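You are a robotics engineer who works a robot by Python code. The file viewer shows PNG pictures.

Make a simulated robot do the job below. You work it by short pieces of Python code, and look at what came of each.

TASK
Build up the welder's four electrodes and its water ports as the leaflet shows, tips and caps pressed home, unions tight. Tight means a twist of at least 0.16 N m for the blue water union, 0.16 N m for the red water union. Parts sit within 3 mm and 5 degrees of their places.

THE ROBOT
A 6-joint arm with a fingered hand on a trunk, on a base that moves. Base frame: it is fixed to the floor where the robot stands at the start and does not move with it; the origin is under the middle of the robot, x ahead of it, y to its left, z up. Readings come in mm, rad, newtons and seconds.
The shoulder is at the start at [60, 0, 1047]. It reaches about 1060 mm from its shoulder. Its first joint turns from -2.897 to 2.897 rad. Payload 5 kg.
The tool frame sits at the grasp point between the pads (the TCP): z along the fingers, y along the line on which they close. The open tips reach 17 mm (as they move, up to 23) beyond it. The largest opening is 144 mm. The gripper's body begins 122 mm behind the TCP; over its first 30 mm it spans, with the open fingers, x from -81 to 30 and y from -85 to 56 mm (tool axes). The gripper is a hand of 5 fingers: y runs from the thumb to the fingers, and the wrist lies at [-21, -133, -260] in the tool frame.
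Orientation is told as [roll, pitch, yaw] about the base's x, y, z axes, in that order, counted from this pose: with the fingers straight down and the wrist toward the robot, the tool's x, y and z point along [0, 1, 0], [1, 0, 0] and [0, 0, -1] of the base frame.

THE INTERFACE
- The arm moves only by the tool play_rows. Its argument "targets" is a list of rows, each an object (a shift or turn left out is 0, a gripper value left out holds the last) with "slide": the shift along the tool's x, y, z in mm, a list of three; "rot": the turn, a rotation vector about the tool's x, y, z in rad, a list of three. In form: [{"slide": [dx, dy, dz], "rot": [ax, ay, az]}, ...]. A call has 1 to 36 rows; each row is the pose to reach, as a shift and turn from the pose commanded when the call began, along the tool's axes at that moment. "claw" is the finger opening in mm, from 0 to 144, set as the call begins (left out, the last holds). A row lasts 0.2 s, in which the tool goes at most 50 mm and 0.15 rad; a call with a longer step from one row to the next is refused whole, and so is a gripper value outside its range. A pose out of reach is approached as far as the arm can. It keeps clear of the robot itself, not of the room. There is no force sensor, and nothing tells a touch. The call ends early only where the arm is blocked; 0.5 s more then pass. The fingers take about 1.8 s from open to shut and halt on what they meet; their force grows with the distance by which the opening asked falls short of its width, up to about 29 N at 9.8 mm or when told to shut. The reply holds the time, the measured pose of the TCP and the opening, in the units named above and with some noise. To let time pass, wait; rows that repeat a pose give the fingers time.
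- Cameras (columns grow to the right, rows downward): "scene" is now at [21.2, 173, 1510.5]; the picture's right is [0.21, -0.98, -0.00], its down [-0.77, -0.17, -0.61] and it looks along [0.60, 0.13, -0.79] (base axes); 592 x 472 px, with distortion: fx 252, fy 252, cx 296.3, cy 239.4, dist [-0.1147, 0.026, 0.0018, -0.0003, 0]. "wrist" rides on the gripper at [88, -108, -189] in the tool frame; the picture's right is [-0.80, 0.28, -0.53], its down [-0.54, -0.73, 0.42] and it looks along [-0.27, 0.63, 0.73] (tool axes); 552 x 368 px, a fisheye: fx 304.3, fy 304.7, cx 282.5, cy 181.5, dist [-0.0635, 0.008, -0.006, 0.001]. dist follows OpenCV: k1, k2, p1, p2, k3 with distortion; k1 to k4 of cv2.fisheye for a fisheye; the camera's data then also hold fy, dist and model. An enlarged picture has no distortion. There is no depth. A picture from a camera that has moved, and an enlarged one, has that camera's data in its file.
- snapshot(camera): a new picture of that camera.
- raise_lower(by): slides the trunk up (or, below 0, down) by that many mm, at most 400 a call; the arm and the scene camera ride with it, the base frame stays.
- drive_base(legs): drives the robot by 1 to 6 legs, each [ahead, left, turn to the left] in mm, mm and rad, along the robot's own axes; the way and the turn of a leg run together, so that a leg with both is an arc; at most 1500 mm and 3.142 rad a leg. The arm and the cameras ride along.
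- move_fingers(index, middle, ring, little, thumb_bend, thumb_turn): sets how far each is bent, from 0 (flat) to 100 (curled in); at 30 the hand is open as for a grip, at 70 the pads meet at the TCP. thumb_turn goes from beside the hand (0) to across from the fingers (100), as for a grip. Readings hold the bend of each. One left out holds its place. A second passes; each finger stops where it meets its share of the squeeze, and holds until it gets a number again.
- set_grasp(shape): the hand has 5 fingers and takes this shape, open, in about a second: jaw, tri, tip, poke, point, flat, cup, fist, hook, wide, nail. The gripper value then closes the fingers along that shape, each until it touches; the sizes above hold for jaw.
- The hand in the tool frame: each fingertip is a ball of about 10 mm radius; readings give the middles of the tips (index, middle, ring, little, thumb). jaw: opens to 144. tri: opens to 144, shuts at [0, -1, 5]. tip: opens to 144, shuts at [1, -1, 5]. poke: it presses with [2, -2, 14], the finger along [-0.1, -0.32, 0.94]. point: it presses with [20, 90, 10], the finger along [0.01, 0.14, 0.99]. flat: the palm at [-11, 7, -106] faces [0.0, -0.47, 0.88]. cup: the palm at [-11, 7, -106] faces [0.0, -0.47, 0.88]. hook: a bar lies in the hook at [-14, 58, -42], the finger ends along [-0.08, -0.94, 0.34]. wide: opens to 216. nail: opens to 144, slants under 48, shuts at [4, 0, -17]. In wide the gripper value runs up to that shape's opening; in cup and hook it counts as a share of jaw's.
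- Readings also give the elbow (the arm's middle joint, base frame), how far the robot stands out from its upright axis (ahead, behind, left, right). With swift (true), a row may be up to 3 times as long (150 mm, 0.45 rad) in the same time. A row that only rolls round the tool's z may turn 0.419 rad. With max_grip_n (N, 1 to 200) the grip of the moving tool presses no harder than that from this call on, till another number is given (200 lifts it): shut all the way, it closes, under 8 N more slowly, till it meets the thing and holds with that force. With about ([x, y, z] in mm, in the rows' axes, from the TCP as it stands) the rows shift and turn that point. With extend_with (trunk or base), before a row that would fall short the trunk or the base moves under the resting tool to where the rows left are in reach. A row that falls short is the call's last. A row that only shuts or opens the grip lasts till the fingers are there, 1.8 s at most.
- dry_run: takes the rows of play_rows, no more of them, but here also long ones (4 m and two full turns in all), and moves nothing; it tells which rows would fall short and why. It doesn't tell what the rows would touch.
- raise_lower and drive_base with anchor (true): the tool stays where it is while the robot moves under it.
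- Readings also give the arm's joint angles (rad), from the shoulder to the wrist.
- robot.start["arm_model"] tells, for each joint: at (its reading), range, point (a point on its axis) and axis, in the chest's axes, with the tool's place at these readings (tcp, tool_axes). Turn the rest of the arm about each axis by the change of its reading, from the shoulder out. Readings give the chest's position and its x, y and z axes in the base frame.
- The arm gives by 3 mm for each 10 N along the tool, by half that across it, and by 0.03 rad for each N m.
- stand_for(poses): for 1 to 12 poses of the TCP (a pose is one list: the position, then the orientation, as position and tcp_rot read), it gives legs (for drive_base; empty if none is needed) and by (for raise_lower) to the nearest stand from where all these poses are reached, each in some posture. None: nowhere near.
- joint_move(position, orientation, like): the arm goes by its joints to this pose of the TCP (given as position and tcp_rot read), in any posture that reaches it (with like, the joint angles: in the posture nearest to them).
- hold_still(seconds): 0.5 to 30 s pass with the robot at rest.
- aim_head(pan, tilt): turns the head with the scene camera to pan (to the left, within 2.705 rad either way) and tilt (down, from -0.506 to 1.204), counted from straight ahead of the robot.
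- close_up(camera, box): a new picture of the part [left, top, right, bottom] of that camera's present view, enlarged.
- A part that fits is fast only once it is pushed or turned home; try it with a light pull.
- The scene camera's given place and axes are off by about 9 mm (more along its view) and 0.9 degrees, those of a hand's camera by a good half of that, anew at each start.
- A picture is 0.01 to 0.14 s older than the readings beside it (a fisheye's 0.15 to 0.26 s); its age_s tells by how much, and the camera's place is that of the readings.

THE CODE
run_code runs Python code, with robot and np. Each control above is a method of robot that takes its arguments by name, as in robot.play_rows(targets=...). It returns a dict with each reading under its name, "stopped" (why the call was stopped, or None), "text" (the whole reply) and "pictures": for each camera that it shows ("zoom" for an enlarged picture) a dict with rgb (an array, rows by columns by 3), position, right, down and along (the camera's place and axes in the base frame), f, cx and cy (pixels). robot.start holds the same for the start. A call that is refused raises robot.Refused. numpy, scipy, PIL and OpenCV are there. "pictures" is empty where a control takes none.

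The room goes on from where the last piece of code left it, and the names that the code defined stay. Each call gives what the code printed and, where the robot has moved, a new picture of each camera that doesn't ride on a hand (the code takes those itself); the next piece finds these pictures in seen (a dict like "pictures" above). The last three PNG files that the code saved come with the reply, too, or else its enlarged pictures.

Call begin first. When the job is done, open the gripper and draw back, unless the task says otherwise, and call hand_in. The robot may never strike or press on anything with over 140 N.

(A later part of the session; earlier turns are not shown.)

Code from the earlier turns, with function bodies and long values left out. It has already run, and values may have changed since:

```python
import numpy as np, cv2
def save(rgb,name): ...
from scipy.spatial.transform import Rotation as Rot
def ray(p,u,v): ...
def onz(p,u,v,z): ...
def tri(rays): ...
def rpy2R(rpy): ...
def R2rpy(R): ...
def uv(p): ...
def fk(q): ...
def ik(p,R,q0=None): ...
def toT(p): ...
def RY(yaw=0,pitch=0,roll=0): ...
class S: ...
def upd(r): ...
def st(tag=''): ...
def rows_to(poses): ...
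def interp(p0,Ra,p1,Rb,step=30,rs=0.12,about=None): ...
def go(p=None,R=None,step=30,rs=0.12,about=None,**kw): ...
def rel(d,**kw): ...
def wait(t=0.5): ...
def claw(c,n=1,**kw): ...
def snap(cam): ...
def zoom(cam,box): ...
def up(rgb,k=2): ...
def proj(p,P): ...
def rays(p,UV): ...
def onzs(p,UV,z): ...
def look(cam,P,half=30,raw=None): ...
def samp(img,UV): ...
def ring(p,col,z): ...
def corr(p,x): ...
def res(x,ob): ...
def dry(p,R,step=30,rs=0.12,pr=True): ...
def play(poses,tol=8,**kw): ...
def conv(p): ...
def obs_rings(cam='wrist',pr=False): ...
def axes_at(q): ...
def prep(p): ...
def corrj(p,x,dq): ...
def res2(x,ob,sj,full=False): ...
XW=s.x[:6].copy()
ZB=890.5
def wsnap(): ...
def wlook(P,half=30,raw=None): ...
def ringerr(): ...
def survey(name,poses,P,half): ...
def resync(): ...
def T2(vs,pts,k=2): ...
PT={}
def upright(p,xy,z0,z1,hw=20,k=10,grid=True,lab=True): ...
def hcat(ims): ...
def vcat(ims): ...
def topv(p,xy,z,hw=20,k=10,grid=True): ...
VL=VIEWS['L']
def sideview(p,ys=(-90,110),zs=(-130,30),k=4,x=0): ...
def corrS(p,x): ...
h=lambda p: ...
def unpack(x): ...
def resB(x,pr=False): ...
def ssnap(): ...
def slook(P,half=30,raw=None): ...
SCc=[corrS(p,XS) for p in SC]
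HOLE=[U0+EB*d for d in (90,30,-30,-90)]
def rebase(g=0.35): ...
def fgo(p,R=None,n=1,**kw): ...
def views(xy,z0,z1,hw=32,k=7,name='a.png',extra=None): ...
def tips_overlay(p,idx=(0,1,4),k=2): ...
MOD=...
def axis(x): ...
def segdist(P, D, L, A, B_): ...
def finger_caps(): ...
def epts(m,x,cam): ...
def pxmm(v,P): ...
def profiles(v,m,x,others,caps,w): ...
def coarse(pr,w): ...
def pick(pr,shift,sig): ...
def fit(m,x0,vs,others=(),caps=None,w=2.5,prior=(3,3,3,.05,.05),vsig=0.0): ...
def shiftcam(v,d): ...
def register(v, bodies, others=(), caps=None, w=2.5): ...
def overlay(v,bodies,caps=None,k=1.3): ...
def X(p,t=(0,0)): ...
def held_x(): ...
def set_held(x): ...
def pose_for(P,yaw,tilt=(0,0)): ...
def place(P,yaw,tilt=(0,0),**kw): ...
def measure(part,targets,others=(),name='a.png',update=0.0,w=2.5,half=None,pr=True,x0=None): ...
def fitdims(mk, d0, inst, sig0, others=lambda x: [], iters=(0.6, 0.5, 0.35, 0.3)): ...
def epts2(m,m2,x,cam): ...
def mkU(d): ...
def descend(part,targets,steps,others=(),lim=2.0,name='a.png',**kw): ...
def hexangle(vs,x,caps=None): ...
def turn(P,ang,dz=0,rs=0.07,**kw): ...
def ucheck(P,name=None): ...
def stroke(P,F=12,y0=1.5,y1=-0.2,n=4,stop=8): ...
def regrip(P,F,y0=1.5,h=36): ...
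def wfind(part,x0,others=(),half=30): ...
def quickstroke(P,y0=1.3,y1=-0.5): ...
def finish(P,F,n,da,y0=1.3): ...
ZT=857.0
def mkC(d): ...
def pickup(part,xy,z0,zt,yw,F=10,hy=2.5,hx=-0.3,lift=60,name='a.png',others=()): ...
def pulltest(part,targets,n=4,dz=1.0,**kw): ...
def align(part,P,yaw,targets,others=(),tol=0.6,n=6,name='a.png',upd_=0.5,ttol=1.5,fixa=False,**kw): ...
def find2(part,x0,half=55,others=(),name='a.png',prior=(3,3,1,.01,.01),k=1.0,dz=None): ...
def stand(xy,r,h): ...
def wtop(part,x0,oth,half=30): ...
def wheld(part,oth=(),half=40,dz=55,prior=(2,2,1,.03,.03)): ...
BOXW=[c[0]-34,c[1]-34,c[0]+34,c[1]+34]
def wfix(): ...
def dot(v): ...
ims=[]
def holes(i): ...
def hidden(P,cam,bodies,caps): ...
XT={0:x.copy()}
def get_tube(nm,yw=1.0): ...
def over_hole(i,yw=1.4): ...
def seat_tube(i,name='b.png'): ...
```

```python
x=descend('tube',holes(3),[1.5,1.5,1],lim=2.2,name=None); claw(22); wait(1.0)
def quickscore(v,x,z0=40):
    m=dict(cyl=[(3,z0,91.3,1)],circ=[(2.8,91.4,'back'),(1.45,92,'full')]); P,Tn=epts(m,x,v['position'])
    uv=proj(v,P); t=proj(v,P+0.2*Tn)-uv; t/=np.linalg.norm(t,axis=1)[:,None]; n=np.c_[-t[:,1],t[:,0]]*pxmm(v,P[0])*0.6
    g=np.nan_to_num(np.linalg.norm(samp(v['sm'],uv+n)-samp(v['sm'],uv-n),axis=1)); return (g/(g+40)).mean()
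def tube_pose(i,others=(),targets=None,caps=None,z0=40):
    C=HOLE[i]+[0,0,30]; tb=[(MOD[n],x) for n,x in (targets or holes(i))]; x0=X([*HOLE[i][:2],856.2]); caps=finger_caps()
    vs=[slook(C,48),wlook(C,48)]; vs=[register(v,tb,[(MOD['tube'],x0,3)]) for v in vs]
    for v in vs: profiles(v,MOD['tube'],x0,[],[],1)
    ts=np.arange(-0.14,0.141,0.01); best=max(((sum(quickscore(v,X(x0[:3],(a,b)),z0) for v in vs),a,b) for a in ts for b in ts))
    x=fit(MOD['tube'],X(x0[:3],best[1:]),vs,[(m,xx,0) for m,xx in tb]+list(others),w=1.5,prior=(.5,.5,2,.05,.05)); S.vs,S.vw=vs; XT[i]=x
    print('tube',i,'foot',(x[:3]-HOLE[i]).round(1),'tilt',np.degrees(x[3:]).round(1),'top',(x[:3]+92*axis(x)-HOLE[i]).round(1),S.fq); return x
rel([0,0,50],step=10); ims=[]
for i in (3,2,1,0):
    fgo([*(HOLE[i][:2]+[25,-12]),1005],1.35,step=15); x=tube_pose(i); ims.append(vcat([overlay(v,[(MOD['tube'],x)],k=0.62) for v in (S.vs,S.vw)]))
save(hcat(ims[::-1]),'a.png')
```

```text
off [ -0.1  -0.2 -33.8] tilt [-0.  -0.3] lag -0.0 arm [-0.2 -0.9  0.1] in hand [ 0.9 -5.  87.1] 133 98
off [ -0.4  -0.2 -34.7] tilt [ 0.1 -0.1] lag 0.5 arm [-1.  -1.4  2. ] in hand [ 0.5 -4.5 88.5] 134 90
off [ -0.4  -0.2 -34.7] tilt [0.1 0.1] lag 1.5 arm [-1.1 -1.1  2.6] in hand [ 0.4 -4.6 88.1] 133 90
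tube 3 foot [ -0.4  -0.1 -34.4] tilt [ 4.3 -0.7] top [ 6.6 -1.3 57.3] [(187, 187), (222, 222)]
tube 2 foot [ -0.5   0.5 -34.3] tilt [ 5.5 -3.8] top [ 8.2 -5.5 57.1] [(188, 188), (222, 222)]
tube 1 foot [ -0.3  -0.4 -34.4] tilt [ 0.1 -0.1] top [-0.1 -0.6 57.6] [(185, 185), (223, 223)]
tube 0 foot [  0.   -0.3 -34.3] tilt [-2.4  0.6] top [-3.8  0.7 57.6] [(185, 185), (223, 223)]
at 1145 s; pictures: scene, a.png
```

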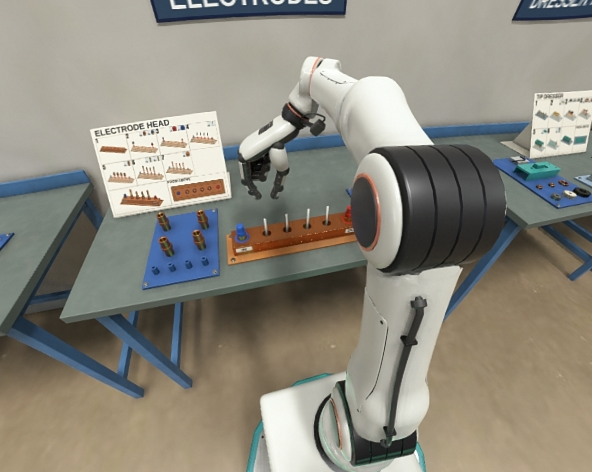

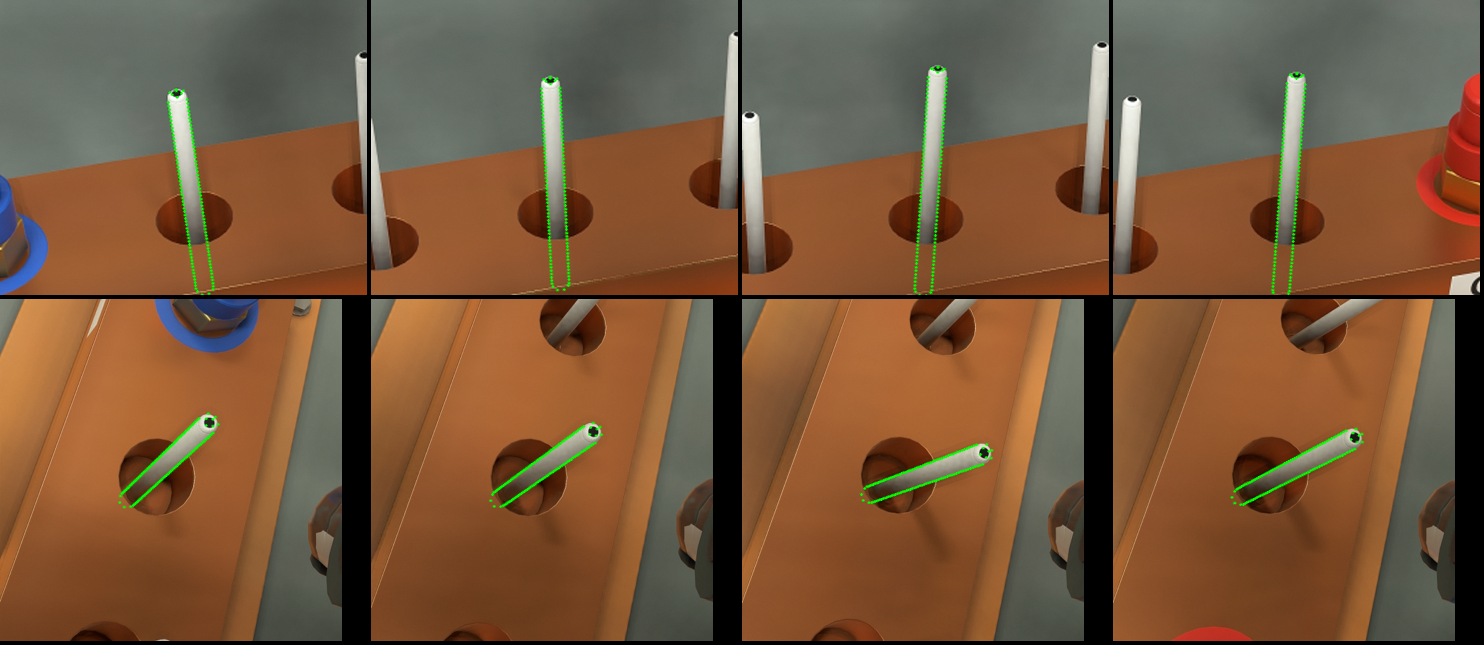

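```python
def straighten(i,yw=1.35):
    x=XT[i]; top=x[:3]+axis(x)*92; Rg=RY(yw); G=np.array([top[0],top[1],945.])-Rg@[0.7,-0.8,0]
    fgo([S.cp[0],S.cp[1],995],S.cR,step=12); fgo(G+[0,0,50],yw,step=15); rebase(); fgo(G+[0,0,20],yw,step=10); rebase(); fgo(G,yw,step=5)
    for k in range(8):
        xx=measure('tube',holes(i),x0=x,name=None,pr=False); v=corr(zoom('wrist',BOXW),XW); d=dot(v)
        d=[q for q in d if np.linalg.norm(q[0]-[335,220])<70]
        top=xx[:3]+axis(xx)*92
        if d: tp=onzs(v,d[0][0],top[2])[0]
        else: tp=top
        e=S.R.T@((tp+top)/2-S.p)-[0.7,-0.8,0]; e[2]=0; print('centre',e.round(1))
        if abs(e[0])<0.9 and abs(e[1])<1.5: break
        rel(S.R@e*0.6); wait()
    claw(0,max_grip_n=5); wait(0.7)
    for k in range(8):
        xx=measure('tube',holes(i),x0=xx,name=None,pr=False); e=HOLE[i]-(xx[:3]+axis(xx)*92); e[2]=0; print('top off',(-e[:2]).round(1),'foot z',round(xx[2]-ZB,1))
        if np.linalg.norm(e)<0.9: break
        f=0.9 if k==0 else 0.6; Rd=Rot.from_rotvec(np.cross([0,0,1.],e*f/92)).as_matrix(); foot=xx[:3].copy()
        go(foot+Rd@(S.cp-foot),Rd@S.cR,step=2,rs=0.03); wait(); a=Rd@axis(xx); xx=X(foot,a[:2]/a[2])
    claw(8); wait(0.5); claw(22); wait(1.0); rel([0,0,25],step=5); fgo([*(HOLE[i][:2]+[25,-12]),1005],1.35,step=15); return tube_pose(i)
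x=straighten(2); save(hcat([overlay(v,[(MOD['tube'],x)],k=0.8) for v in (S.vs,S.vw)]),'a.png')
```

```text
centre [-0.8  1.   0. ]
top off [ 8.4 -4.3] foot z -33.5
top off [ 1.9 -0.9] foot z -32.5
top off [ 0.7 -0.6] foot z -32.5
tube 2 foot [  0.2  -0.2 -34.4] tilt [-0.1 -0.1] top [ 0.1 -0.4 57.6] [(185, 185), (223, 223)]
at 1163 s; pictures: scene, a.png
```

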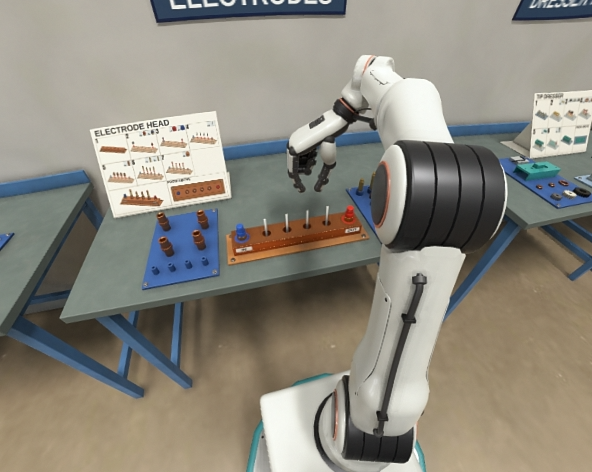

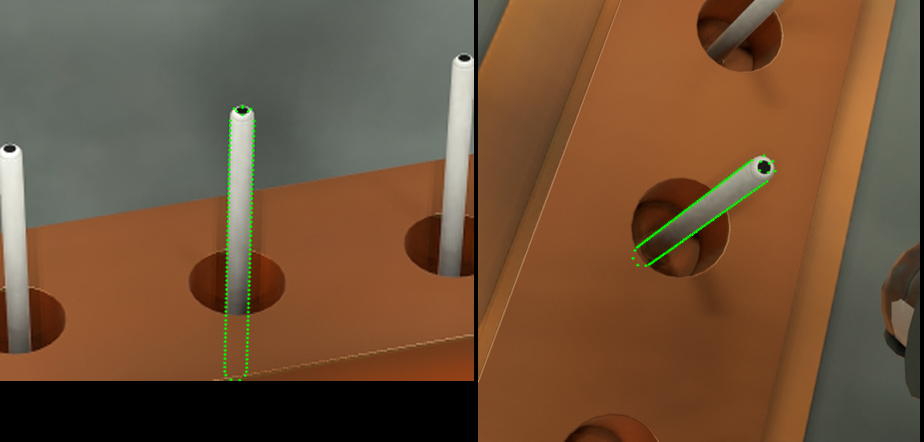

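```python
x=straighten(3,1.3); x=straighten(0)
def mkH(d):
    r,rl,rb,zb,rt,zt,ri,zi=d
    return dict(cyl=[(rl,0.5,25.5,1),(15.8,26,35,0),(r,36,59.3,1)],circ=[(rb,zb,'front'),(rt,zt,'back'),(ri,zi,'back')],H=60)
inst=[(SCc[3],X([*PT[n][:2],ZT])) for n in ('h2','h3','h4','h1')]+[(VL[0],X([*PT[n][:2],ZT])) for n in ('h1','h2','h4')]+[(VL[1],X([*PT[n][:2],ZT])) for n in ('h1','h2')]
d,vv=fitdims(mkH,np.array([12.4,12.3,12,0.4,12.3,59.6,8.3,58.5]),inst,np.ones(8)*0.7); print(d); MOD['holder']=mkH(d)
def crop(v,P,hw,k=1):
    c=proj(v,P)[0]; h_=int(hw*pxmm(v,np.array(P))); q=dict(v); x0,y0=max(0,int(c[0])-h_),max(0,int(c[1])-h_); q['rgb']=v['rgb'][y0:y0+2*h_,x0:x0+2*h_]; q['cx']=v['cx']-x0; q['cy']=v['cy']-y0; q.pop('sm',None); return q
save(hcat([overlay(crop(vv[j],inst[j][1][:3]+[0,0,30],38),[(MOD['holder'],inst[j][1])],caps=[],k=2.5) for j in (1,4,7)]),'a.png')
```

```text
centre [-0.5 -1.1  0. ]
top off [ 6.3 -1.6] foot z -34.0
top off [ 2.1 -0.7] foot z -34.4
top off [ 0.3 -0.6] foot z -34.4
tube 3 foot [ -0.3  -0.2 -34.4] tilt [ 0.1 -0.3] top [-0.2 -0.6 57.6] [(183, 183), (223, 223)]
centre [-0.4  1.1  0. ]
top off [-3.4  1.3] foot z -33.6
top off [ 0.4 -0.5] foot z -34.2
tube 0 foot [ -0.7   0.5 -34.3] tilt [ 5.6 -2.7] top [ 8.2 -3.9 57.2] [(188, 188), (217, 222)]
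[12.308 12.047 11.903  1.698 12.263 60.844  8.3   58.5  ]
at 1199 s; pictures: scene, a.png
```

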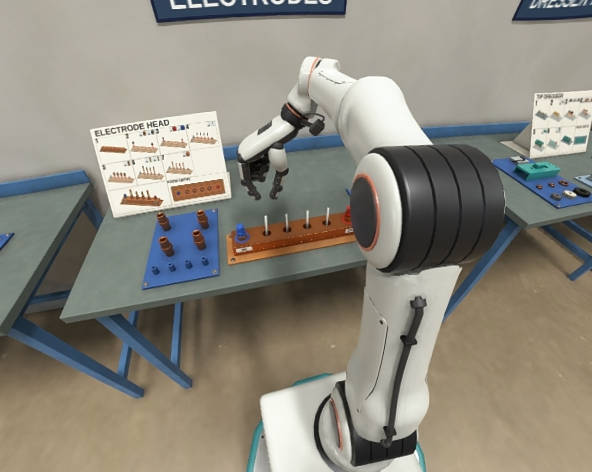

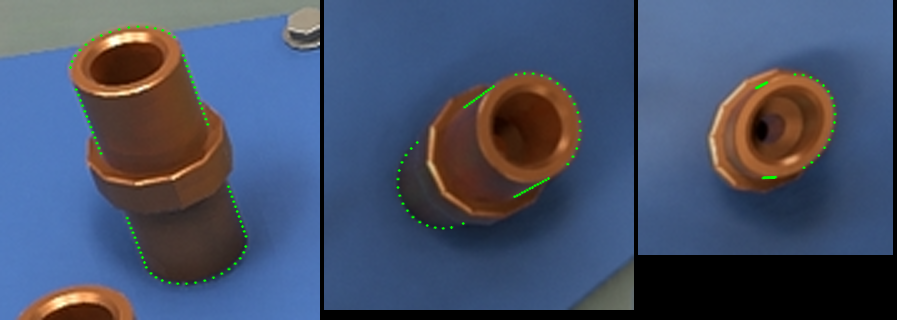

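```python
for k in range(3):
    x=straighten(0)
    if np.degrees(np.hypot(*x[3:]))<1: break
save(hcat([overlay(v,[(MOD['tube'],x)],k=0.7) for v in (S.vs,S.vw)]),'a.png')
```

```text
centre [0.7 0.1 0. ]
top off [ 8.1 -4.9] foot z -34.0
top off [-0.5  0.2] foot z -34.7
tube 0 foot [ -0.2  -0.3 -34.1] tilt [-0.  -0.1] top [-0.2 -0.5 57.9] [(187, 187), (219, 223)]
at 1216 s; pictures: scene, a.png
```

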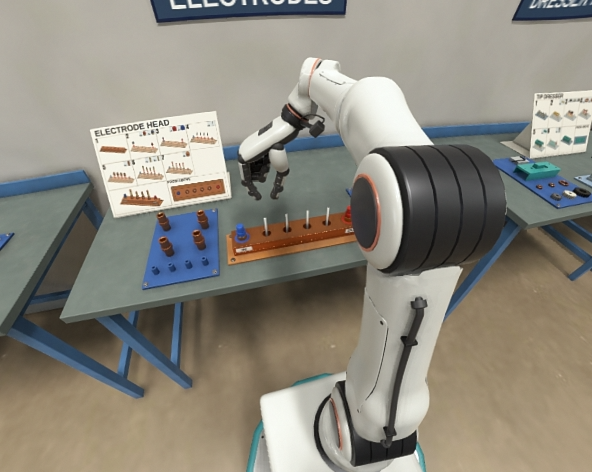

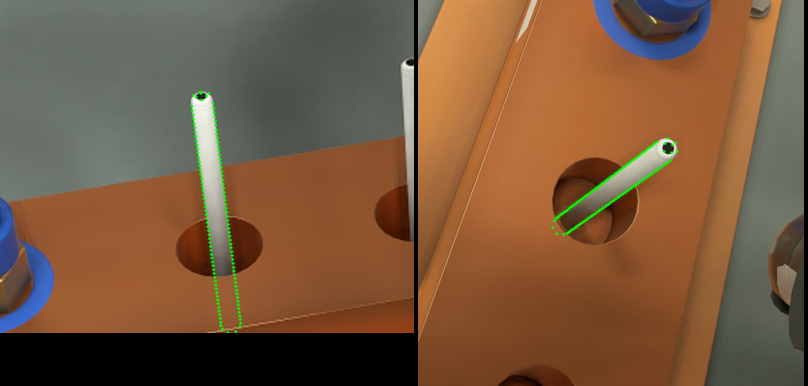

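```python
MOD['holder']=dict(cyl=[(12.05,1.5,25.5,1),(15.8,26,35.5,0),(12.3,36.5,60,1)],circ=[(11.9,1.5,'front'),(12.26,60.6,'back')],H=61)
fgo([570,200,1010],1.0,step=20); upd(robot.set_grasp(shape='tri')); claw(42,max_grip_n=10); wait(0.5)
def get_holder(nm,yw=1.0,name='a.png'):
    xy=PT[nm][:2]; Rg=RY(yw); G=np.array([*xy,912.])-Rg@[-0.5,2.5,0]
    fgo([S.cp[0],S.cp[1],1005],S.cR,step=12); fgo([575,200,1005],yw,step=25); rebase(); fgo(G+[0,0,75],yw,step=20); rebase(); fgo(G+[0,0,30],yw,step=10); rebase()
    x=wfind('holder',X([*xy,ZT]),half=45); xy=(xy+x[:2])/2
    return pickup('holder',xy,ZT,912.,yw,F=10,hy=2.5,hx=-0.5,lift=110,name=name)
x=get_holder('h1')
```

```text
wrist finds holder [576.2 277.3 857. ] d [ 0.1 -0.5] [(127, 129)]
at grip p [573.82 276.86 913.  ] rpy [-0.003 -0.005  0.993] | p-cmd [-0.55  1.11  1.  ] dR [ 0.003 -0.005 -0.007] | w 41.6 ft [13.4 31.1  6.3] [ -0.5 -32.9   3.9] z0 917.1 
closed w 15.7 [[12.8, 17.1, 5.8], [-12.4, 17.8, 6.4], [0.7, -19.3, 4.9]]
lifted w 15.9 [[12.8, 17.1, 5.8], [-13.4, 17.2, 5.9], [0.7, -19.3, 4.9]]
part [574.35 277.37 969.31] tilt deg [-0.  -1.1] | vs held [-2.3 -0.8  2.3] | off  [(107, 107), (84, 84)] [None, None]
[ 1.008  0.565 53.296] [-0.013 -0.012 -1.   ]
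at 1239 s; pictures: scene, a.png
```

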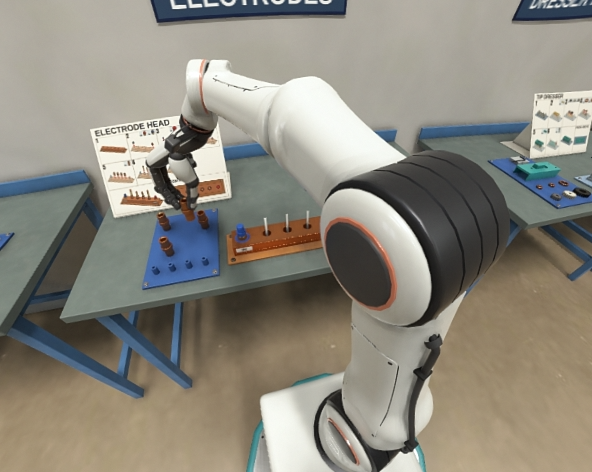

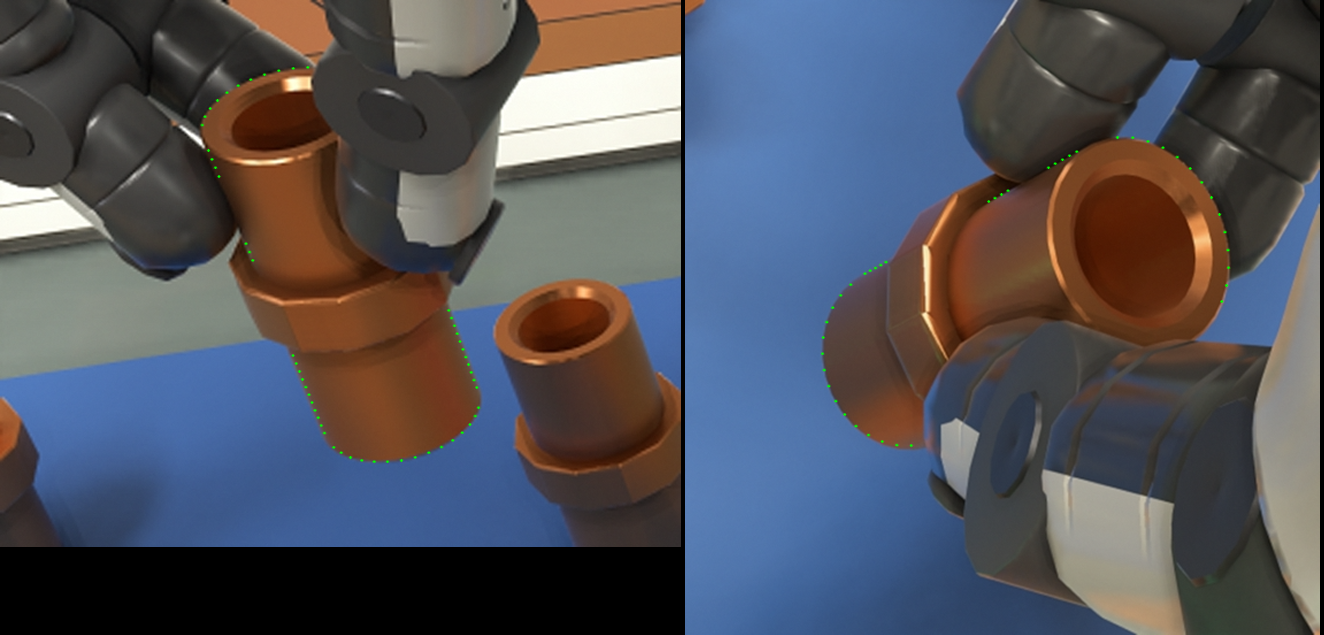

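```python
def tub(i): return [('tube',XT[i]),('hole',X(HOLE[i]))]
def over_tube(i,yw=1.4):
    top=XT[i][:3]+92*axis(XT[i])
    place([575,200,970],1.2,step=20); place([*top[:2],970],yw,step=20); rebase()
    place(top+[0,0,12],yw,step=6); rebase(); x=measure('holder',tub(i),update=0.8,name=None,half=58,w=3.5)
    return align('holder',top+[0,0,4],yw,tub(i),half=56,tol=0.7,ttol=1.0)
x=over_tube(0)
```

```text
part [552.01  85.8  959.22] tilt deg [-0.5  0.8] | vs held [ 2.2  0.7 -1.6] | off [  1.33  -0.34 102.84] [(107, 107), (78, 78)] [(array([-0.01, -0.32]), 116), (array([ 0.21, -0.21]), 249)]
part [551.54  86.42 952.1 ] tilt deg [-0.4  0.2] | vs held [ 1.3  0.5 -1. ] | off [ 0.87  0.29 95.72] [(106, 106), (75, 75)] [(array([ 0.07, -0.42]), 113), (array([ 0.02, -0.71]), 242)]
part [551.39  86.13 951.61] tilt deg [-0.3  0.3] | vs held [ 0.7  0.3 -0.6] | off [ 0.72 -0.01 95.23] [(107, 107), (75, 75)] [(array([ 0.07, -0.42]), 113), (array([ 0.08, -0.72]), 235)]
part [550.04  85.61 952.08] tilt deg [-0.  -0.1] | vs held [ 0.2 -0.3  1.3] | off [-0.63 -0.53 95.7 ] [(108, 109), (77, 77)] [(array([-0.09, -0.59]), 106), (array([-0.54, -0.33]), 233)]
 p [ 548.3    84.02 1006.2 ] rpy [ 0.005 -0.001  1.404] | p-cmd [-0.46  0.01 -1.57] dR [-0.001  0.005  0.004] | w 15.8 ft [11.5 17.3  4.7] [ -0.2 -19.    4.2] z0 917.1
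at 1248 s; pictures: scene, a.png
```

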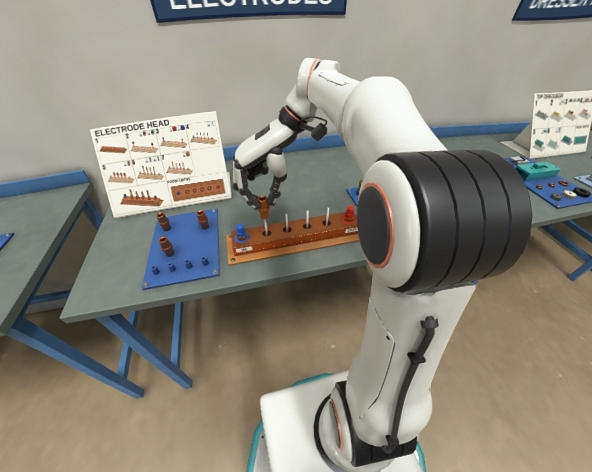

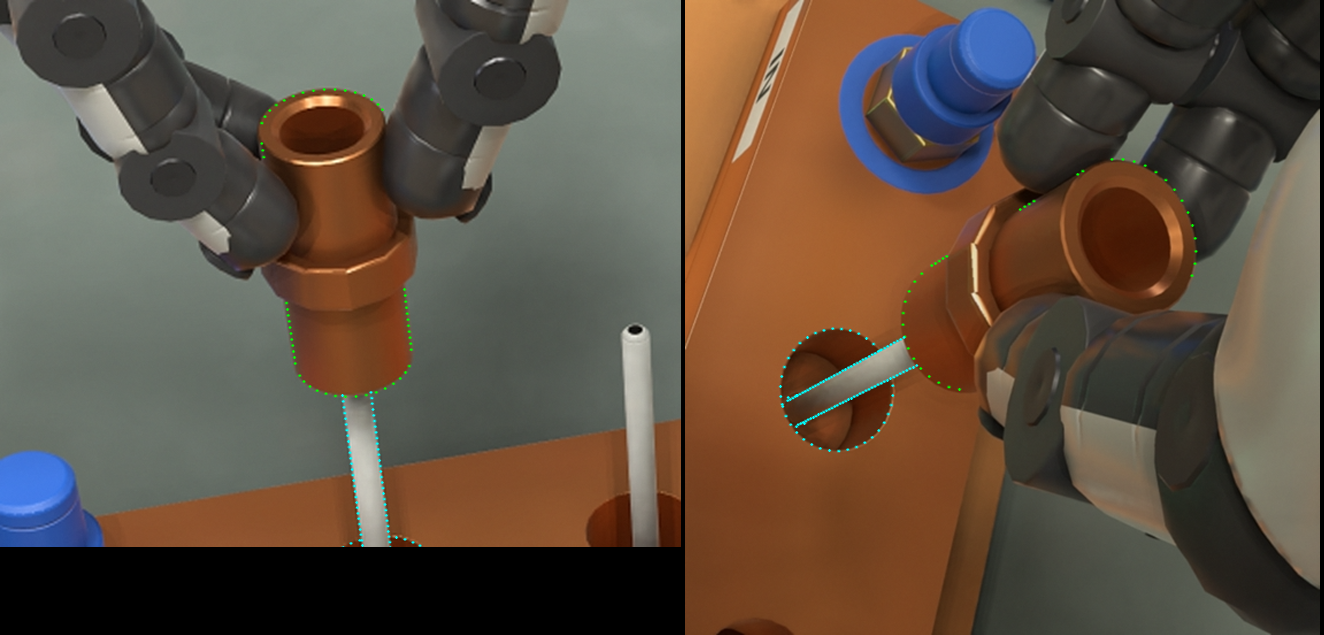

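```python
def thread_holder(i,yw=1.4):
    x=descend('holder',holes(i),[3,3,3,4,6,6,6,6,6],lim=3.2,name=None)
    if x[2]-ZB>24: measure('holder',holes(i),x0=S.x); raise RuntimeError('caught')
    place(HOLE[i]+[0,0,10],min(yw,1.25),step=3,rs=0.04); rebase()
    return align('holder',HOLE[i]+[0,0,3],min(yw,1.25),holes(i),tol=0.6,ttol=1.0)
x=thread_holder(0)
```

```text
off [ 0.2 -0.9 58.3] tilt [-0.1 -0.2] lag -0.3 arm [ 0.7  0.2 -1.1] in hand [-1.6  1.5 54.9] 107 79
off [-0.2 -0.3 54.7] tilt [0. 0.] lag -0.9 arm [-0.1  1.6 -1.4] in hand [-2.2  0.8 55.2] 109 81
off [-1.5 -0.5 52.4] tilt [ 1.1 -0.4] lag -0.2 arm [-0.  -0.6 -0.1] in hand [-0.3  2.5 55.8] 107 76
off [-1.3 -0.6 48.2] tilt [ 1.3 -0.2] lag -0.3 arm [ 0.1  0.1 -0.9] in hand [-0.7  1.8 55.2] 108 78
off [-1.8  0.3 42.8] tilt [ 1.3 -0.2] lag 0.2 arm [ 0.6  0.4 -0.7] in hand [ 0.4  2.1 54.8] 106 76
off [-1.8 -1.5 37.2] tilt [0.9 1.8] lag 0.7 arm [-1.3 -0.5  0. ] in hand [-1.6  1.5 55.1] 108 76
off [-1.  -1.2 30.6] tilt [1.2 2. ] lag 0.1 arm [ 0.3  0.9 -0.1] in hand [-1.   0.4 55.6] 109 81
off [-1.9 -1.5 25.1] tilt [1. 2.] lag 0.6 arm [-0.1 -0.2 -0.1] in hand [-0.4  1.1 55.1] 111 78
off [-2.  -1.6 18.4] tilt [0.8 1.9] lag -0.2 arm [-0.3  0.8 -1.4] in hand [-0.5  0.  54.5] 113 84
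part [550.1   86.42 893.13] tilt deg [ 0.8 -0.2] | vs held [-0.7  0.2  0.1] | off [-0.74  0.02  2.63] [(109, 109), (76, 76)] [(array([-0.  , -0.22]), 38), (array([ 0.37, -0.38]), 34)]
part [550.27  85.94 893.11] tilt deg [-0.3  0.6] | vs held [-0.3 -1.1 -0.4] | off [-0.58 -0.46  2.61] [(106, 106), (82, 82)] [(array([-0.1 , -0.13]), 37), (array([-0.13,  0.12]), 35)]
part [550.33  86.21 893.3 ] tilt deg [-0.4  0.2] | vs held [ 0.8 -0.8  0.2] | off [-0.51 -0.19  2.8 ] [(107, 108), (81, 81)] [(array([-0.19, -0.13]), 34), (array([-0.61, -0.09]), 23)]
 p [547.89  85.72 948.  ] rpy [ 0.003 -0.008  1.245] | p-cmd [-1.43  0.41 -0.4 ] dR [ 0.004 -0.002 -0.005] | w 15.4 ft [12.3 17.2  6.2] [ -0.8 -18.8   4.2] z0 917.1
at 1269 s; pictures: scene, a.png
```

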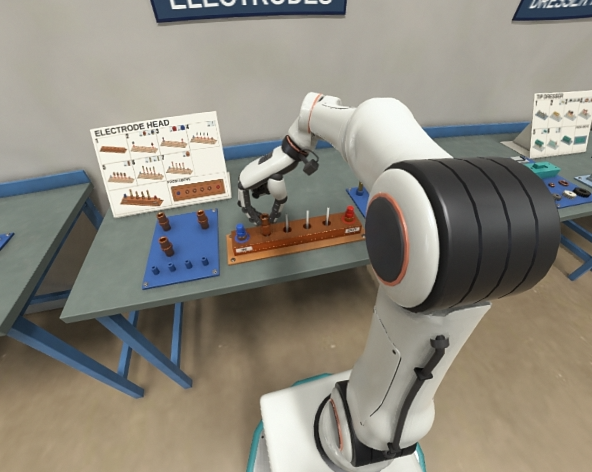

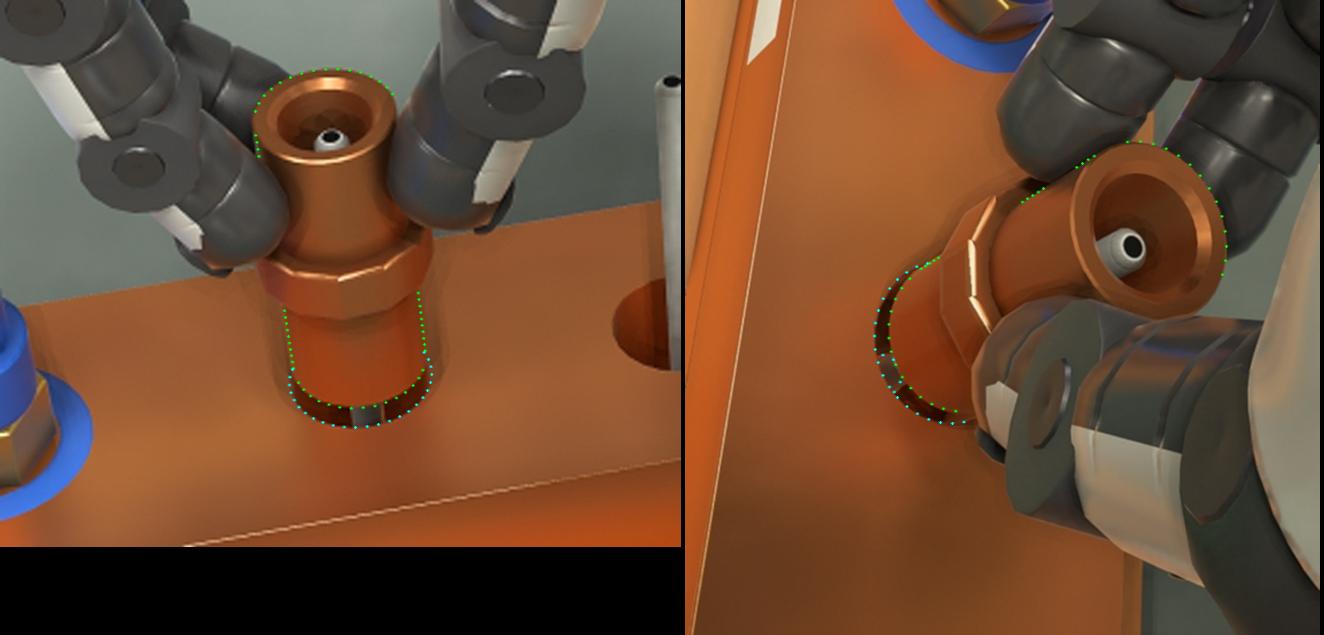

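```python
def measure(part,targets,others=(),name='a.png',update=0.0,w=2.5,half=None,pr=True,x0=None,reg=True,prior=(3,3,3,.05,.05)):
    m=MOD[part]; x0=held_x() if x0 is None else x0; tb=[(MOD[n],x) for n,x in targets]
    lo=min([x0[2]]+[x[2]+mm['H']-10 for mm,x in tb[:1]]); hi=x0[2]+m['H']
    C=np.array([x0[0],x0[1],(lo+hi)/2]); half=half or max(36,(hi-lo)*0.55+8)
    vs=[slook(C,half),wlook(C,half*0.9)]
    ot=[(mm,x,0) for mm,x in tb]+list(others)
    if tb and reg: vs=[register(v,tb,[(m,x0,1.5)]+list(others)) for v in vs]
    x=fit(m,x0,vs,ot,w=w,prior=prior); S.vs,S.vw=vs; S.x=x
    if pr: print('part',x[:3].round(2),'tilt',np.degrees(x[3:]).round(1),'| vs held',(x-x0)[:3].round(1),'| off',((x-tb[0][1])[:3].round(2) if tb else ''),S.fq,[v['reg'][1] for v in vs if 'reg' in v])
    if name: save(hcat([overlay(v,[(m,x)]+tb,k=1.0) for v in vs]),name)
    if update:
        hp,ha=S.hp.copy(),S.ha.copy(); set_held(x); S.hp=hp+update*(S.hp-hp); S.ha=ha+update*(S.ha-ha); S.ha/=np.linalg.norm(S.ha)
    return x
def seat_holder(i,y2=0.8):
    x=descend('holder',holes(i),[3,2,2,3],lim=3.0,name=None)
    if x[2]-ZB>-4: measure('holder',holes(i),x0=S.x); raise RuntimeError('caught at rim')
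    turn(HOLE[i],y2-S.yaw,rs=0.05); wait(); x=measure('holder',holes(i),x0=S.x,name=None,reg=False)
    return descend('holder',holes(i),[4,4,4,3,2,2,1.5,1.5,1.5],lim=3.0,reg=False)
x=seat_holder(0)
```

```text
off [-0.1 -0.5 -0.9] tilt [-0.6 -0.2] lag -0.7 arm [-0.7 -0.9 -0.2] in hand [-1.7  1.6 55.6] 104 67
off [-0.9  0.7 -2.8] tilt [0.4 0.4] lag -0.6 arm [-0.3  1.4  0.7] in hand [-0.9  0.3 56.4] 83 67
off [-0.4 -0.5 -3.6] tilt [-0.7 -0.4] lag 0.6 arm [0.7 0.1 0.4] in hand [-0.5  0.3 54.9] 68 66
off [ 0.6  0.2 -7.8] tilt [-0.1  0.1] lag -0.6 arm [-1.2  0.5 -1.5] in hand [-3.   1.4 54.2] 76 50
part [548.77  86.87 884.95] tilt [-0.9 -0.3] | vs held [-2.6  0.3  2.3] | off [-2.07  0.46 -5.55] [(70, 71), (56, 56)] []
off [  0.2  -0.1 -11.7] tilt [-1.4 -0.4] lag -2.1 arm [-1.4 -0.9  0.6] in hand [-1.9  2.7 56.2] 51 49
off [ -0.1   0.7 -14.6] tilt [-1.5  0.1] lag -1.1 arm [-0.6  0.7 -0.5] in hand [-1.6  1.3 54. ] 47 47
off [ -2.6  -0.3 -18.3] tilt [1.9 2.3] lag -0.7 arm [-1.3  0.2  0.8] in hand [-0.8 -0.2 55. ] 32 40
off [ -1.4  -0.2 -20.9] tilt [0.  0.8] lag -0.4 arm [-0.5 -0.4 -0.5] in hand [-0.5  0.6 53.3] 30 43
off [ -0.2   0.2 -23.6] tilt [-0.3  0.7] lag -1.1 arm [-0.1 -0.4 -0.2] in hand [-0.8  1.4 54.3] 28 39
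off [  1.1   0.4 -25.8] tilt [-0.3 -0.6] lag -1.3 arm [-0.6  1.2  0.5] in hand [-3.   1.7 55.2] 26 25
off [  0.9   0.7 -26. ] tilt [-0.2 -0.2] lag 0.1 arm [-0.9  1.4  1.6] in hand [-3.   1.7 55. ] 27 25
off [  0.1   0.9 -25. ] tilt [-0.8 -0.3] lag 2.6 arm [-0.8  1.9  2.5] in hand [-2.5  0.8 53.4] 28 30
off [  0.    1.  -24.5] tilt [-1.3 -0.5] lag 4.6 arm [-0.8  1.9  3.6] in hand [-2.4  1.  52.5] 29 29
at 1288 s; pictures: scene, a.png
```

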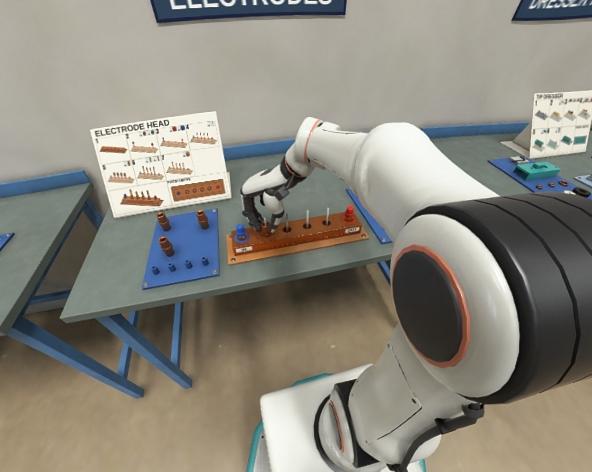

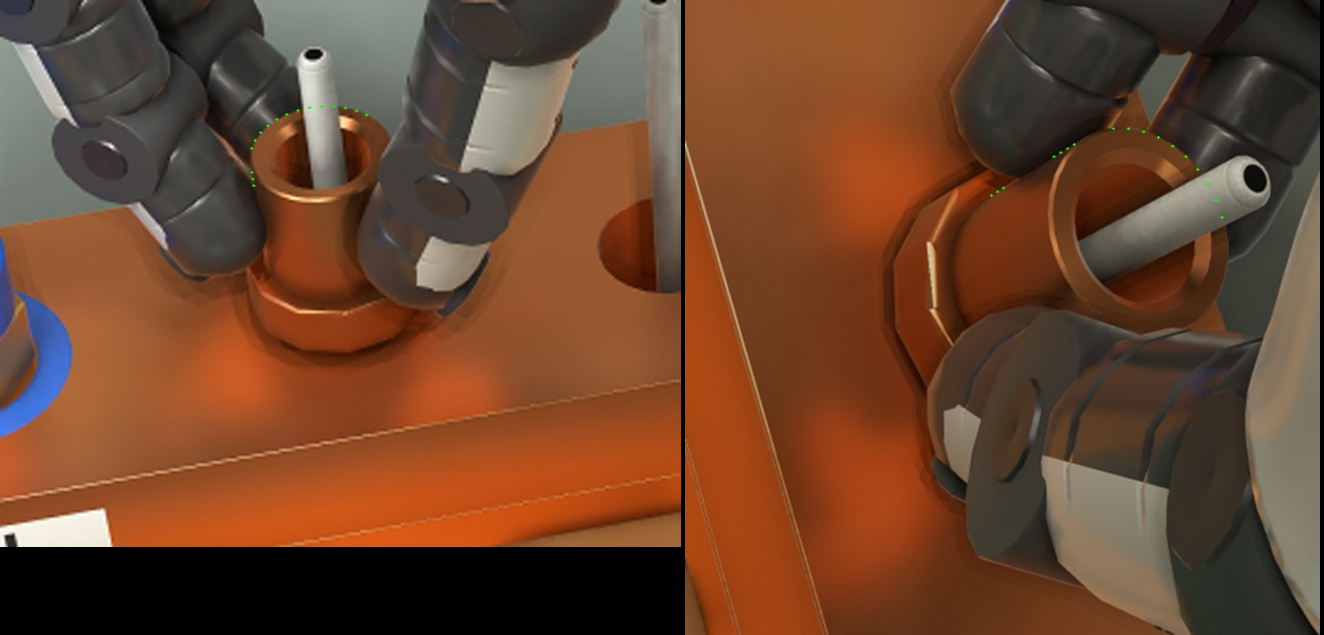

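```python
rel([0,0,3],step=1); wait(); z0=S.p[2]
for k in range(3): rel([0,0,1],step=1); wait(); print('pull',round(S.p[2]-z0,1),(S.p-S.cp).round(1))
rel([0,0,-6],step=1); wait(); st(); rel([0,0,2],step=1); claw(34); wait(0.7)
def clear_up(z=985): rel([0,0,z-S.cp[2]],step=8)
clear_up(); fgo([*(HOLE[0][:2]+[30,-15]),985],1.35,step=15)
XH={}
def holder_check(i,name='a.png'):
    C=HOLE[i]+[0,0,25]; vs=[slook(C,42),wlook(C,42)]; S.vs,S.vw=vs
    x=fit(MOD['holder'],X(HOLE[i]-[0,0,26.5]),vs,[(MOD['hole'],X(HOLE[i]),0)],prior=(1,1,3,.02,.02)); XH[i]=x
    print('holder',i,(x[:3]-HOLE[i]).round(1),np.degrees(x[3:]).round(1),S.fq)
    if name: save(hcat([upright(v,HOLE[i],865,965,24,7) for v in vs]+[overlay(vs[0],[(MOD['holder'],x)],k=1)]),name)
    return x
x=holder_check(0)
```

```text
pull -0.5 [-1.  -0.1  0.2]
pull -0.5 [-0.2 -0.1 -0.8]
pull -0.3 [ 0.1  0.1 -1.6]
 p [547.63  85.9  917.7 ] rpy [ 0.002 -0.01   0.799] | p-cmd [-1.36 -0.17  2.8 ] dR [ 0.003 -0.005 -0.001] | w 18.4 ft [12.1 16.1  4.9] [  0.5 -18.5   2.8] z0 917.2 
holder 0 [  2.3   0.3 -27.2] [-0.6 -0.9] [(82, 87), (83, 87)]
at 1302 s; pictures: scene, a.png
```

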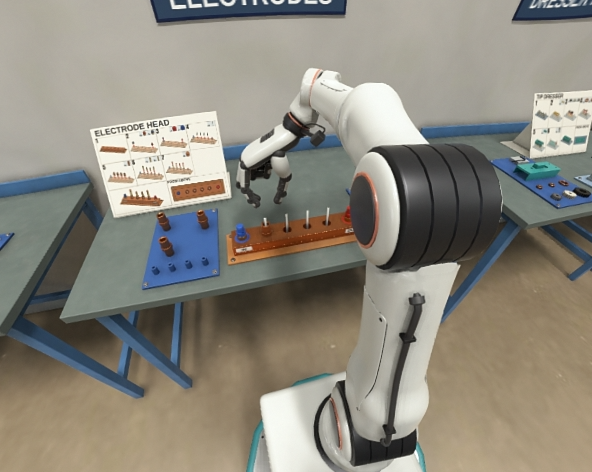

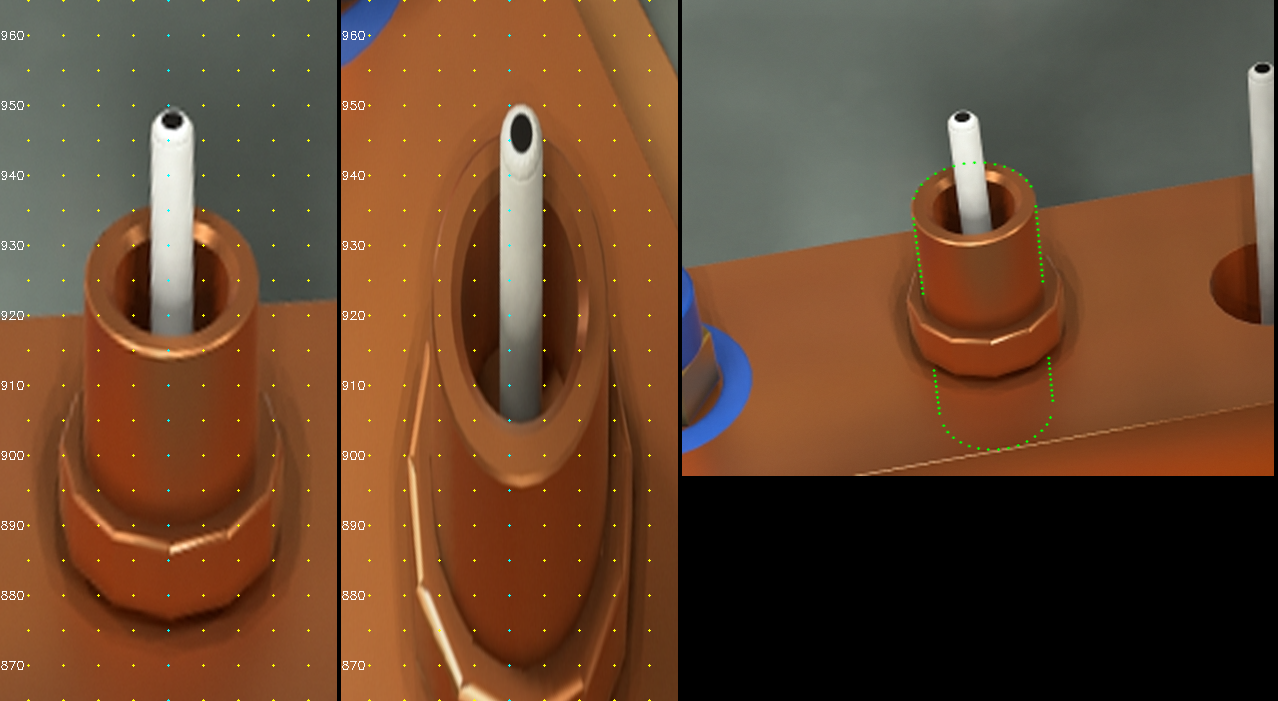

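```python
def finish_holder(i):
    x=descend('holder',holes(i),[3,2,2,3],lim=3.0,name=None)
    if x[2]-ZB>-4: measure('holder',holes(i),x0=S.x); raise RuntimeError('caught at rim')
    turn(HOLE[i],0.8-S.yaw,rs=0.05); wait(); zt=S.p[2]-(x[2]-(ZB-26))
    for k in range(16):
        rel([0,0,-3 if S.p[2]-zt>5 else -1.2],step=1.0); wait(0.5); lag=(S.p-S.cp)[2]
        if lag>3.2: break
    print('stopped at',round(S.p[2]-zt,1),'above expected seat; lag',round(lag,1))
    if S.p[2]-zt>2: measure('holder',holes(i),x0=X(HOLE[i]+[0,0,S.p[2]-zt-26]),reg=False); raise RuntimeError('not home')
    rel([0,0,3],step=1); wait(); z0=S.p[2]; rel([0,0,3],step=1); wait(); print('pull: rose',round(S.p[2]-z0,1),(S.p-S.cp).round(1))
    rel([0,0,-6],step=1); wait(); rel([0,0,2],step=1); claw(34); wait(0.7); clear_up(); claw(42); fgo([*(HOLE[i][:2]+[30,-15]),985],1.3,step=15); return holder_check(i)
claw(42); x=get_holder('h2',name=None); x=over_tube(1); x=thread_holder(1)
```

```text
wrist finds holder [574.6 369.3 857. ] d [-0.5 -1.1] [(101, 101)]
at grip p [572.91 367.74 912.1 ] rpy [-0.002  0.     1.002] | p-cmd [-0.16 -0.23  0.1 ] dR [-0.001 -0.002  0.002] | w 42.0 ft [13.6 31.2  5.7] [ -0.1 -32.4   3.7] z0 917.1 
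closed w 16.3 [[12.6, 16.9, 4.8], [-13.2, 16.4, 5.8], [-0.2, -19.8, 3.9]]
lifted w 16.5 [[11.1, 17.0, 4.9], [-13.2, 16.4, 5.8], [-0.2, -19.8, 3.9]]
part [571.65 368.48 967.69] tilt [-0.2 -0.8] | vs held [-2.8 -1.2  1.6] | off  [(119, 120), (93, 93)] []
[ 1.155 -0.041 53.307] [-0.003 -0.016 -1.   ]
part [549.23  26.26 957.85] tilt [0.5 0.5] | vs held [ 1.6 -0.4 -2.5] | off [ -0.08   0.2  101.72] [(107, 108), (86, 86)] [118, 254]
part [549.02  26.53 951.34] tilt [0.1 0.1] | vs held [-0.2  1.2 -0.6] | off [-0.3   0.47 95.21] [(108, 108), (77, 78)] [100, 234]
part [548.59  26.2  952.13] tilt [-0.3 -0.2] | vs held [-0.3  0.7 -0.1] | off [-0.72  0.14 96.  ] [(107, 108), (80, 80)] [100, 235]
part [550.45  25.62 952.17] tilt [0.2 0.5] | vs held [-1.2 -0.8 -0.9] | off [ 1.14 -0.44 96.04] [(106, 106), (85, 86)] [97, 252]
part [549.01  25.63 952.56] tilt [-0.3 -0.4] | vs held [ 0.8 -0.   1.4] | off [-0.3  -0.43 96.42] [(109, 109), (83, 83)] [96, 228]
 p [ 548.58   25.39 1007.2 ] rpy [-0.007  0.002  1.402] | p-cmd [-1.35 -0.41 -1.  ] dR [ 0.004 -0.001  0.002] | w 16.7 ft [11.1 17.   4.9] [ -0.3 -19.8   4. ] z0 917.1 
off [ 0.4 -0.8 58.5] tilt [0.2 0.2] lag -0.5 arm [ 0.7 -0.8 -1.6] in hand [ 1.2  0.6 54.6] 109 82
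off [ 0.3 -0.5 55.6] tilt [0.  0.1] lag -0.5 arm [-0.3 -0.3 -2. ] in hand [ 0.2  0.6 54.1] 109 81
off [ 0.3  0.1 52.5] tilt [0.1 0.1] lag -0.5 arm [-0.7  1.5 -1.3] in hand [-0.3 -0.4 54.9] 109 89
off [-0.  -0.4 48.4] tilt [-0.2 -0.1] lag -0.7 arm [-1.2 -0.5 -1.9] in hand [-0.2  1.  54.4] 108 80
off [ 0.1 -1.  43.5] tilt [-0.1  0.2] lag 0.4 arm [-0.4  0.2 -1.7] in hand [ 0.2 -0.4 53.5] 109 86
off [ 1.  -1.3 36.4] tilt [-1.6  0.8] lag -0.7 arm [-0.7 -0.5 -1.6] in hand [-1.   0.3 54.7] 109 85
off [ 0.7 -1.4 29.9] tilt [-1.1  1. ] lag -1.2 arm [-1.5 -0.3 -1. ] in hand [-1.6  0.1 55.8] 107 85
off [ 1.4 -1.1 24.3] tilt [-1.1  1.2] lag -0.7 arm [ 0.5 -1.3 -1.4] in hand [-0.   1.1 55. ] 109 81
off [ 0.8 -0.8 18.5] tilt [-1.1  1.2] lag -0.5 arm [-0.2 -1.  -1.1] in hand [-0.1  1.  55.1] 107 82
part [549.55  25.89 893.21] tilt [-0.6  1.3] | vs held [-0.1  0.3  0.6] | off [-0.05 -0.52  2.71] [(103, 103), (84, 85)] [39, 30]
part [549.33  25.05 893.39] tilt [0.9 1.2] | vs held [ 0.4 -0.3  0.3] | off [-0.27 -1.36  2.89] [(108, 108), (78, 79)] [38, 25]
part [549.53  26.04 893.28] tilt [0.3 1.1] | vs held [0.1 0.  0. ] | off [-0.07 -0.37  2.78] [(109, 109), (78, 78)] [39, 34]
part [549.14  26.36 892.85] tilt [0.1 0.2] | vs held [-0.4 -0.3  1.1] | off [-0.46 -0.06  2.35] [(109, 109), (80, 80)] [35, 33]
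 p [549.38  24.93 946.7 ] rpy [ 0.004 -0.022  1.251] | p-cmd [ 0.01  0.19 -1.71] dR [0.001 0.001 0.001] | w 17.1 ft [12.3 16.   5.6] [ -0.8 -20.6   2.5] z0 917.1
at 1358 s; pictures: scene, a.png
```

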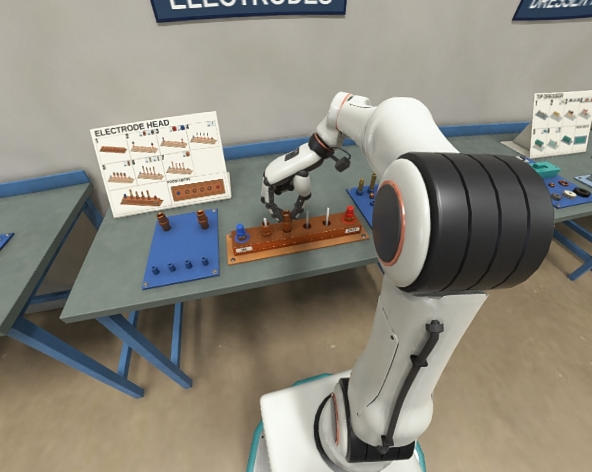

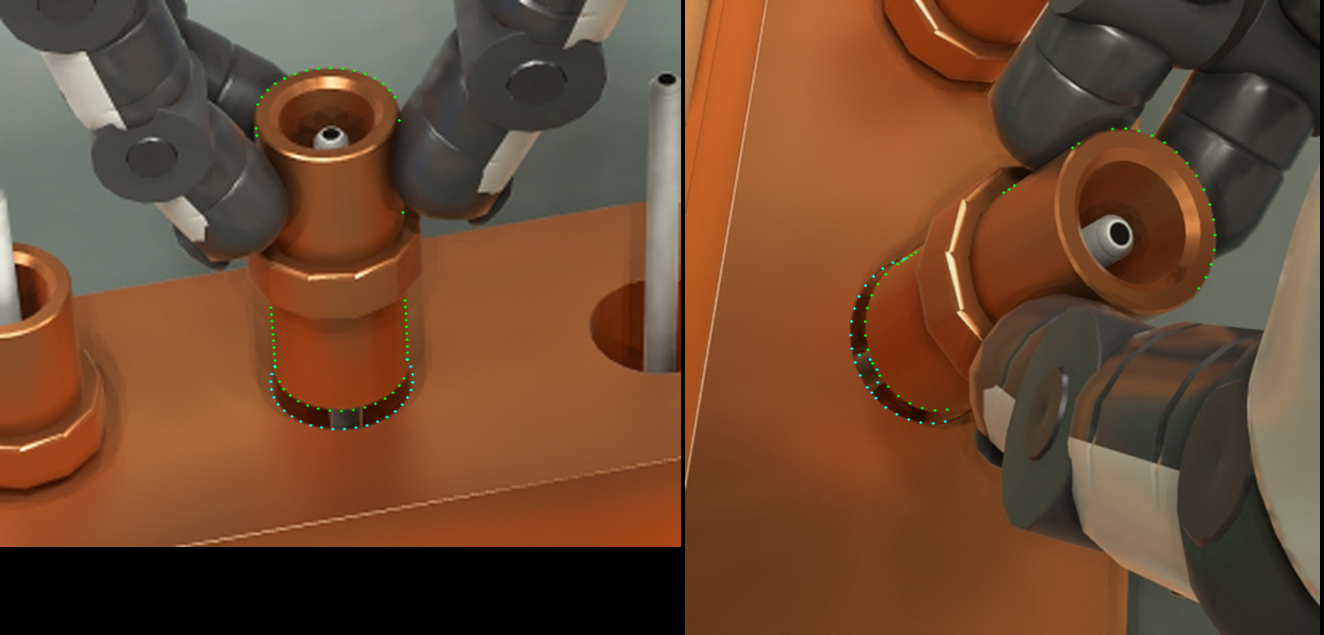

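```python
x=finish_holder(1)
```

```text
off [ 0.   0.1 -0.5] tilt [-0.1 -0.6] lag 0.2 arm [-0.6  0.6  1. ] in hand [-0.7  0.2 56.4] 101 63
off [-1.2  0.5 -1.6] tilt [ 0.6 -0.6] lag 1.1 arm [ 0.4  1.2 -0.2] in hand [ 1.4 -0.7 54.3] 105 83
off [-2.2  0.5 -3.7] tilt [ 1.  -0.2] lag 0.9 arm [ 0.1  0.5 -0.3] in hand [ 2.2 -0.3 54.4] 73 55
off [-0.9 -0.1 -7.6] tilt [2.1 0.7] lag 0.1 arm [-0.1  0.3 -0.7] in hand [ 0.6 -0.2 54.8] 62 42
stopped at -3.6 above expected seat; lag 3.6
pull: rose 0.9 [-0.3  0.  -0.9]
holder 1 [ -0.    0.4 -25.4] [-0.3 -0.6] [(82, 87), (82, 87)]
at 1393 s; pictures: scene, a.png
```

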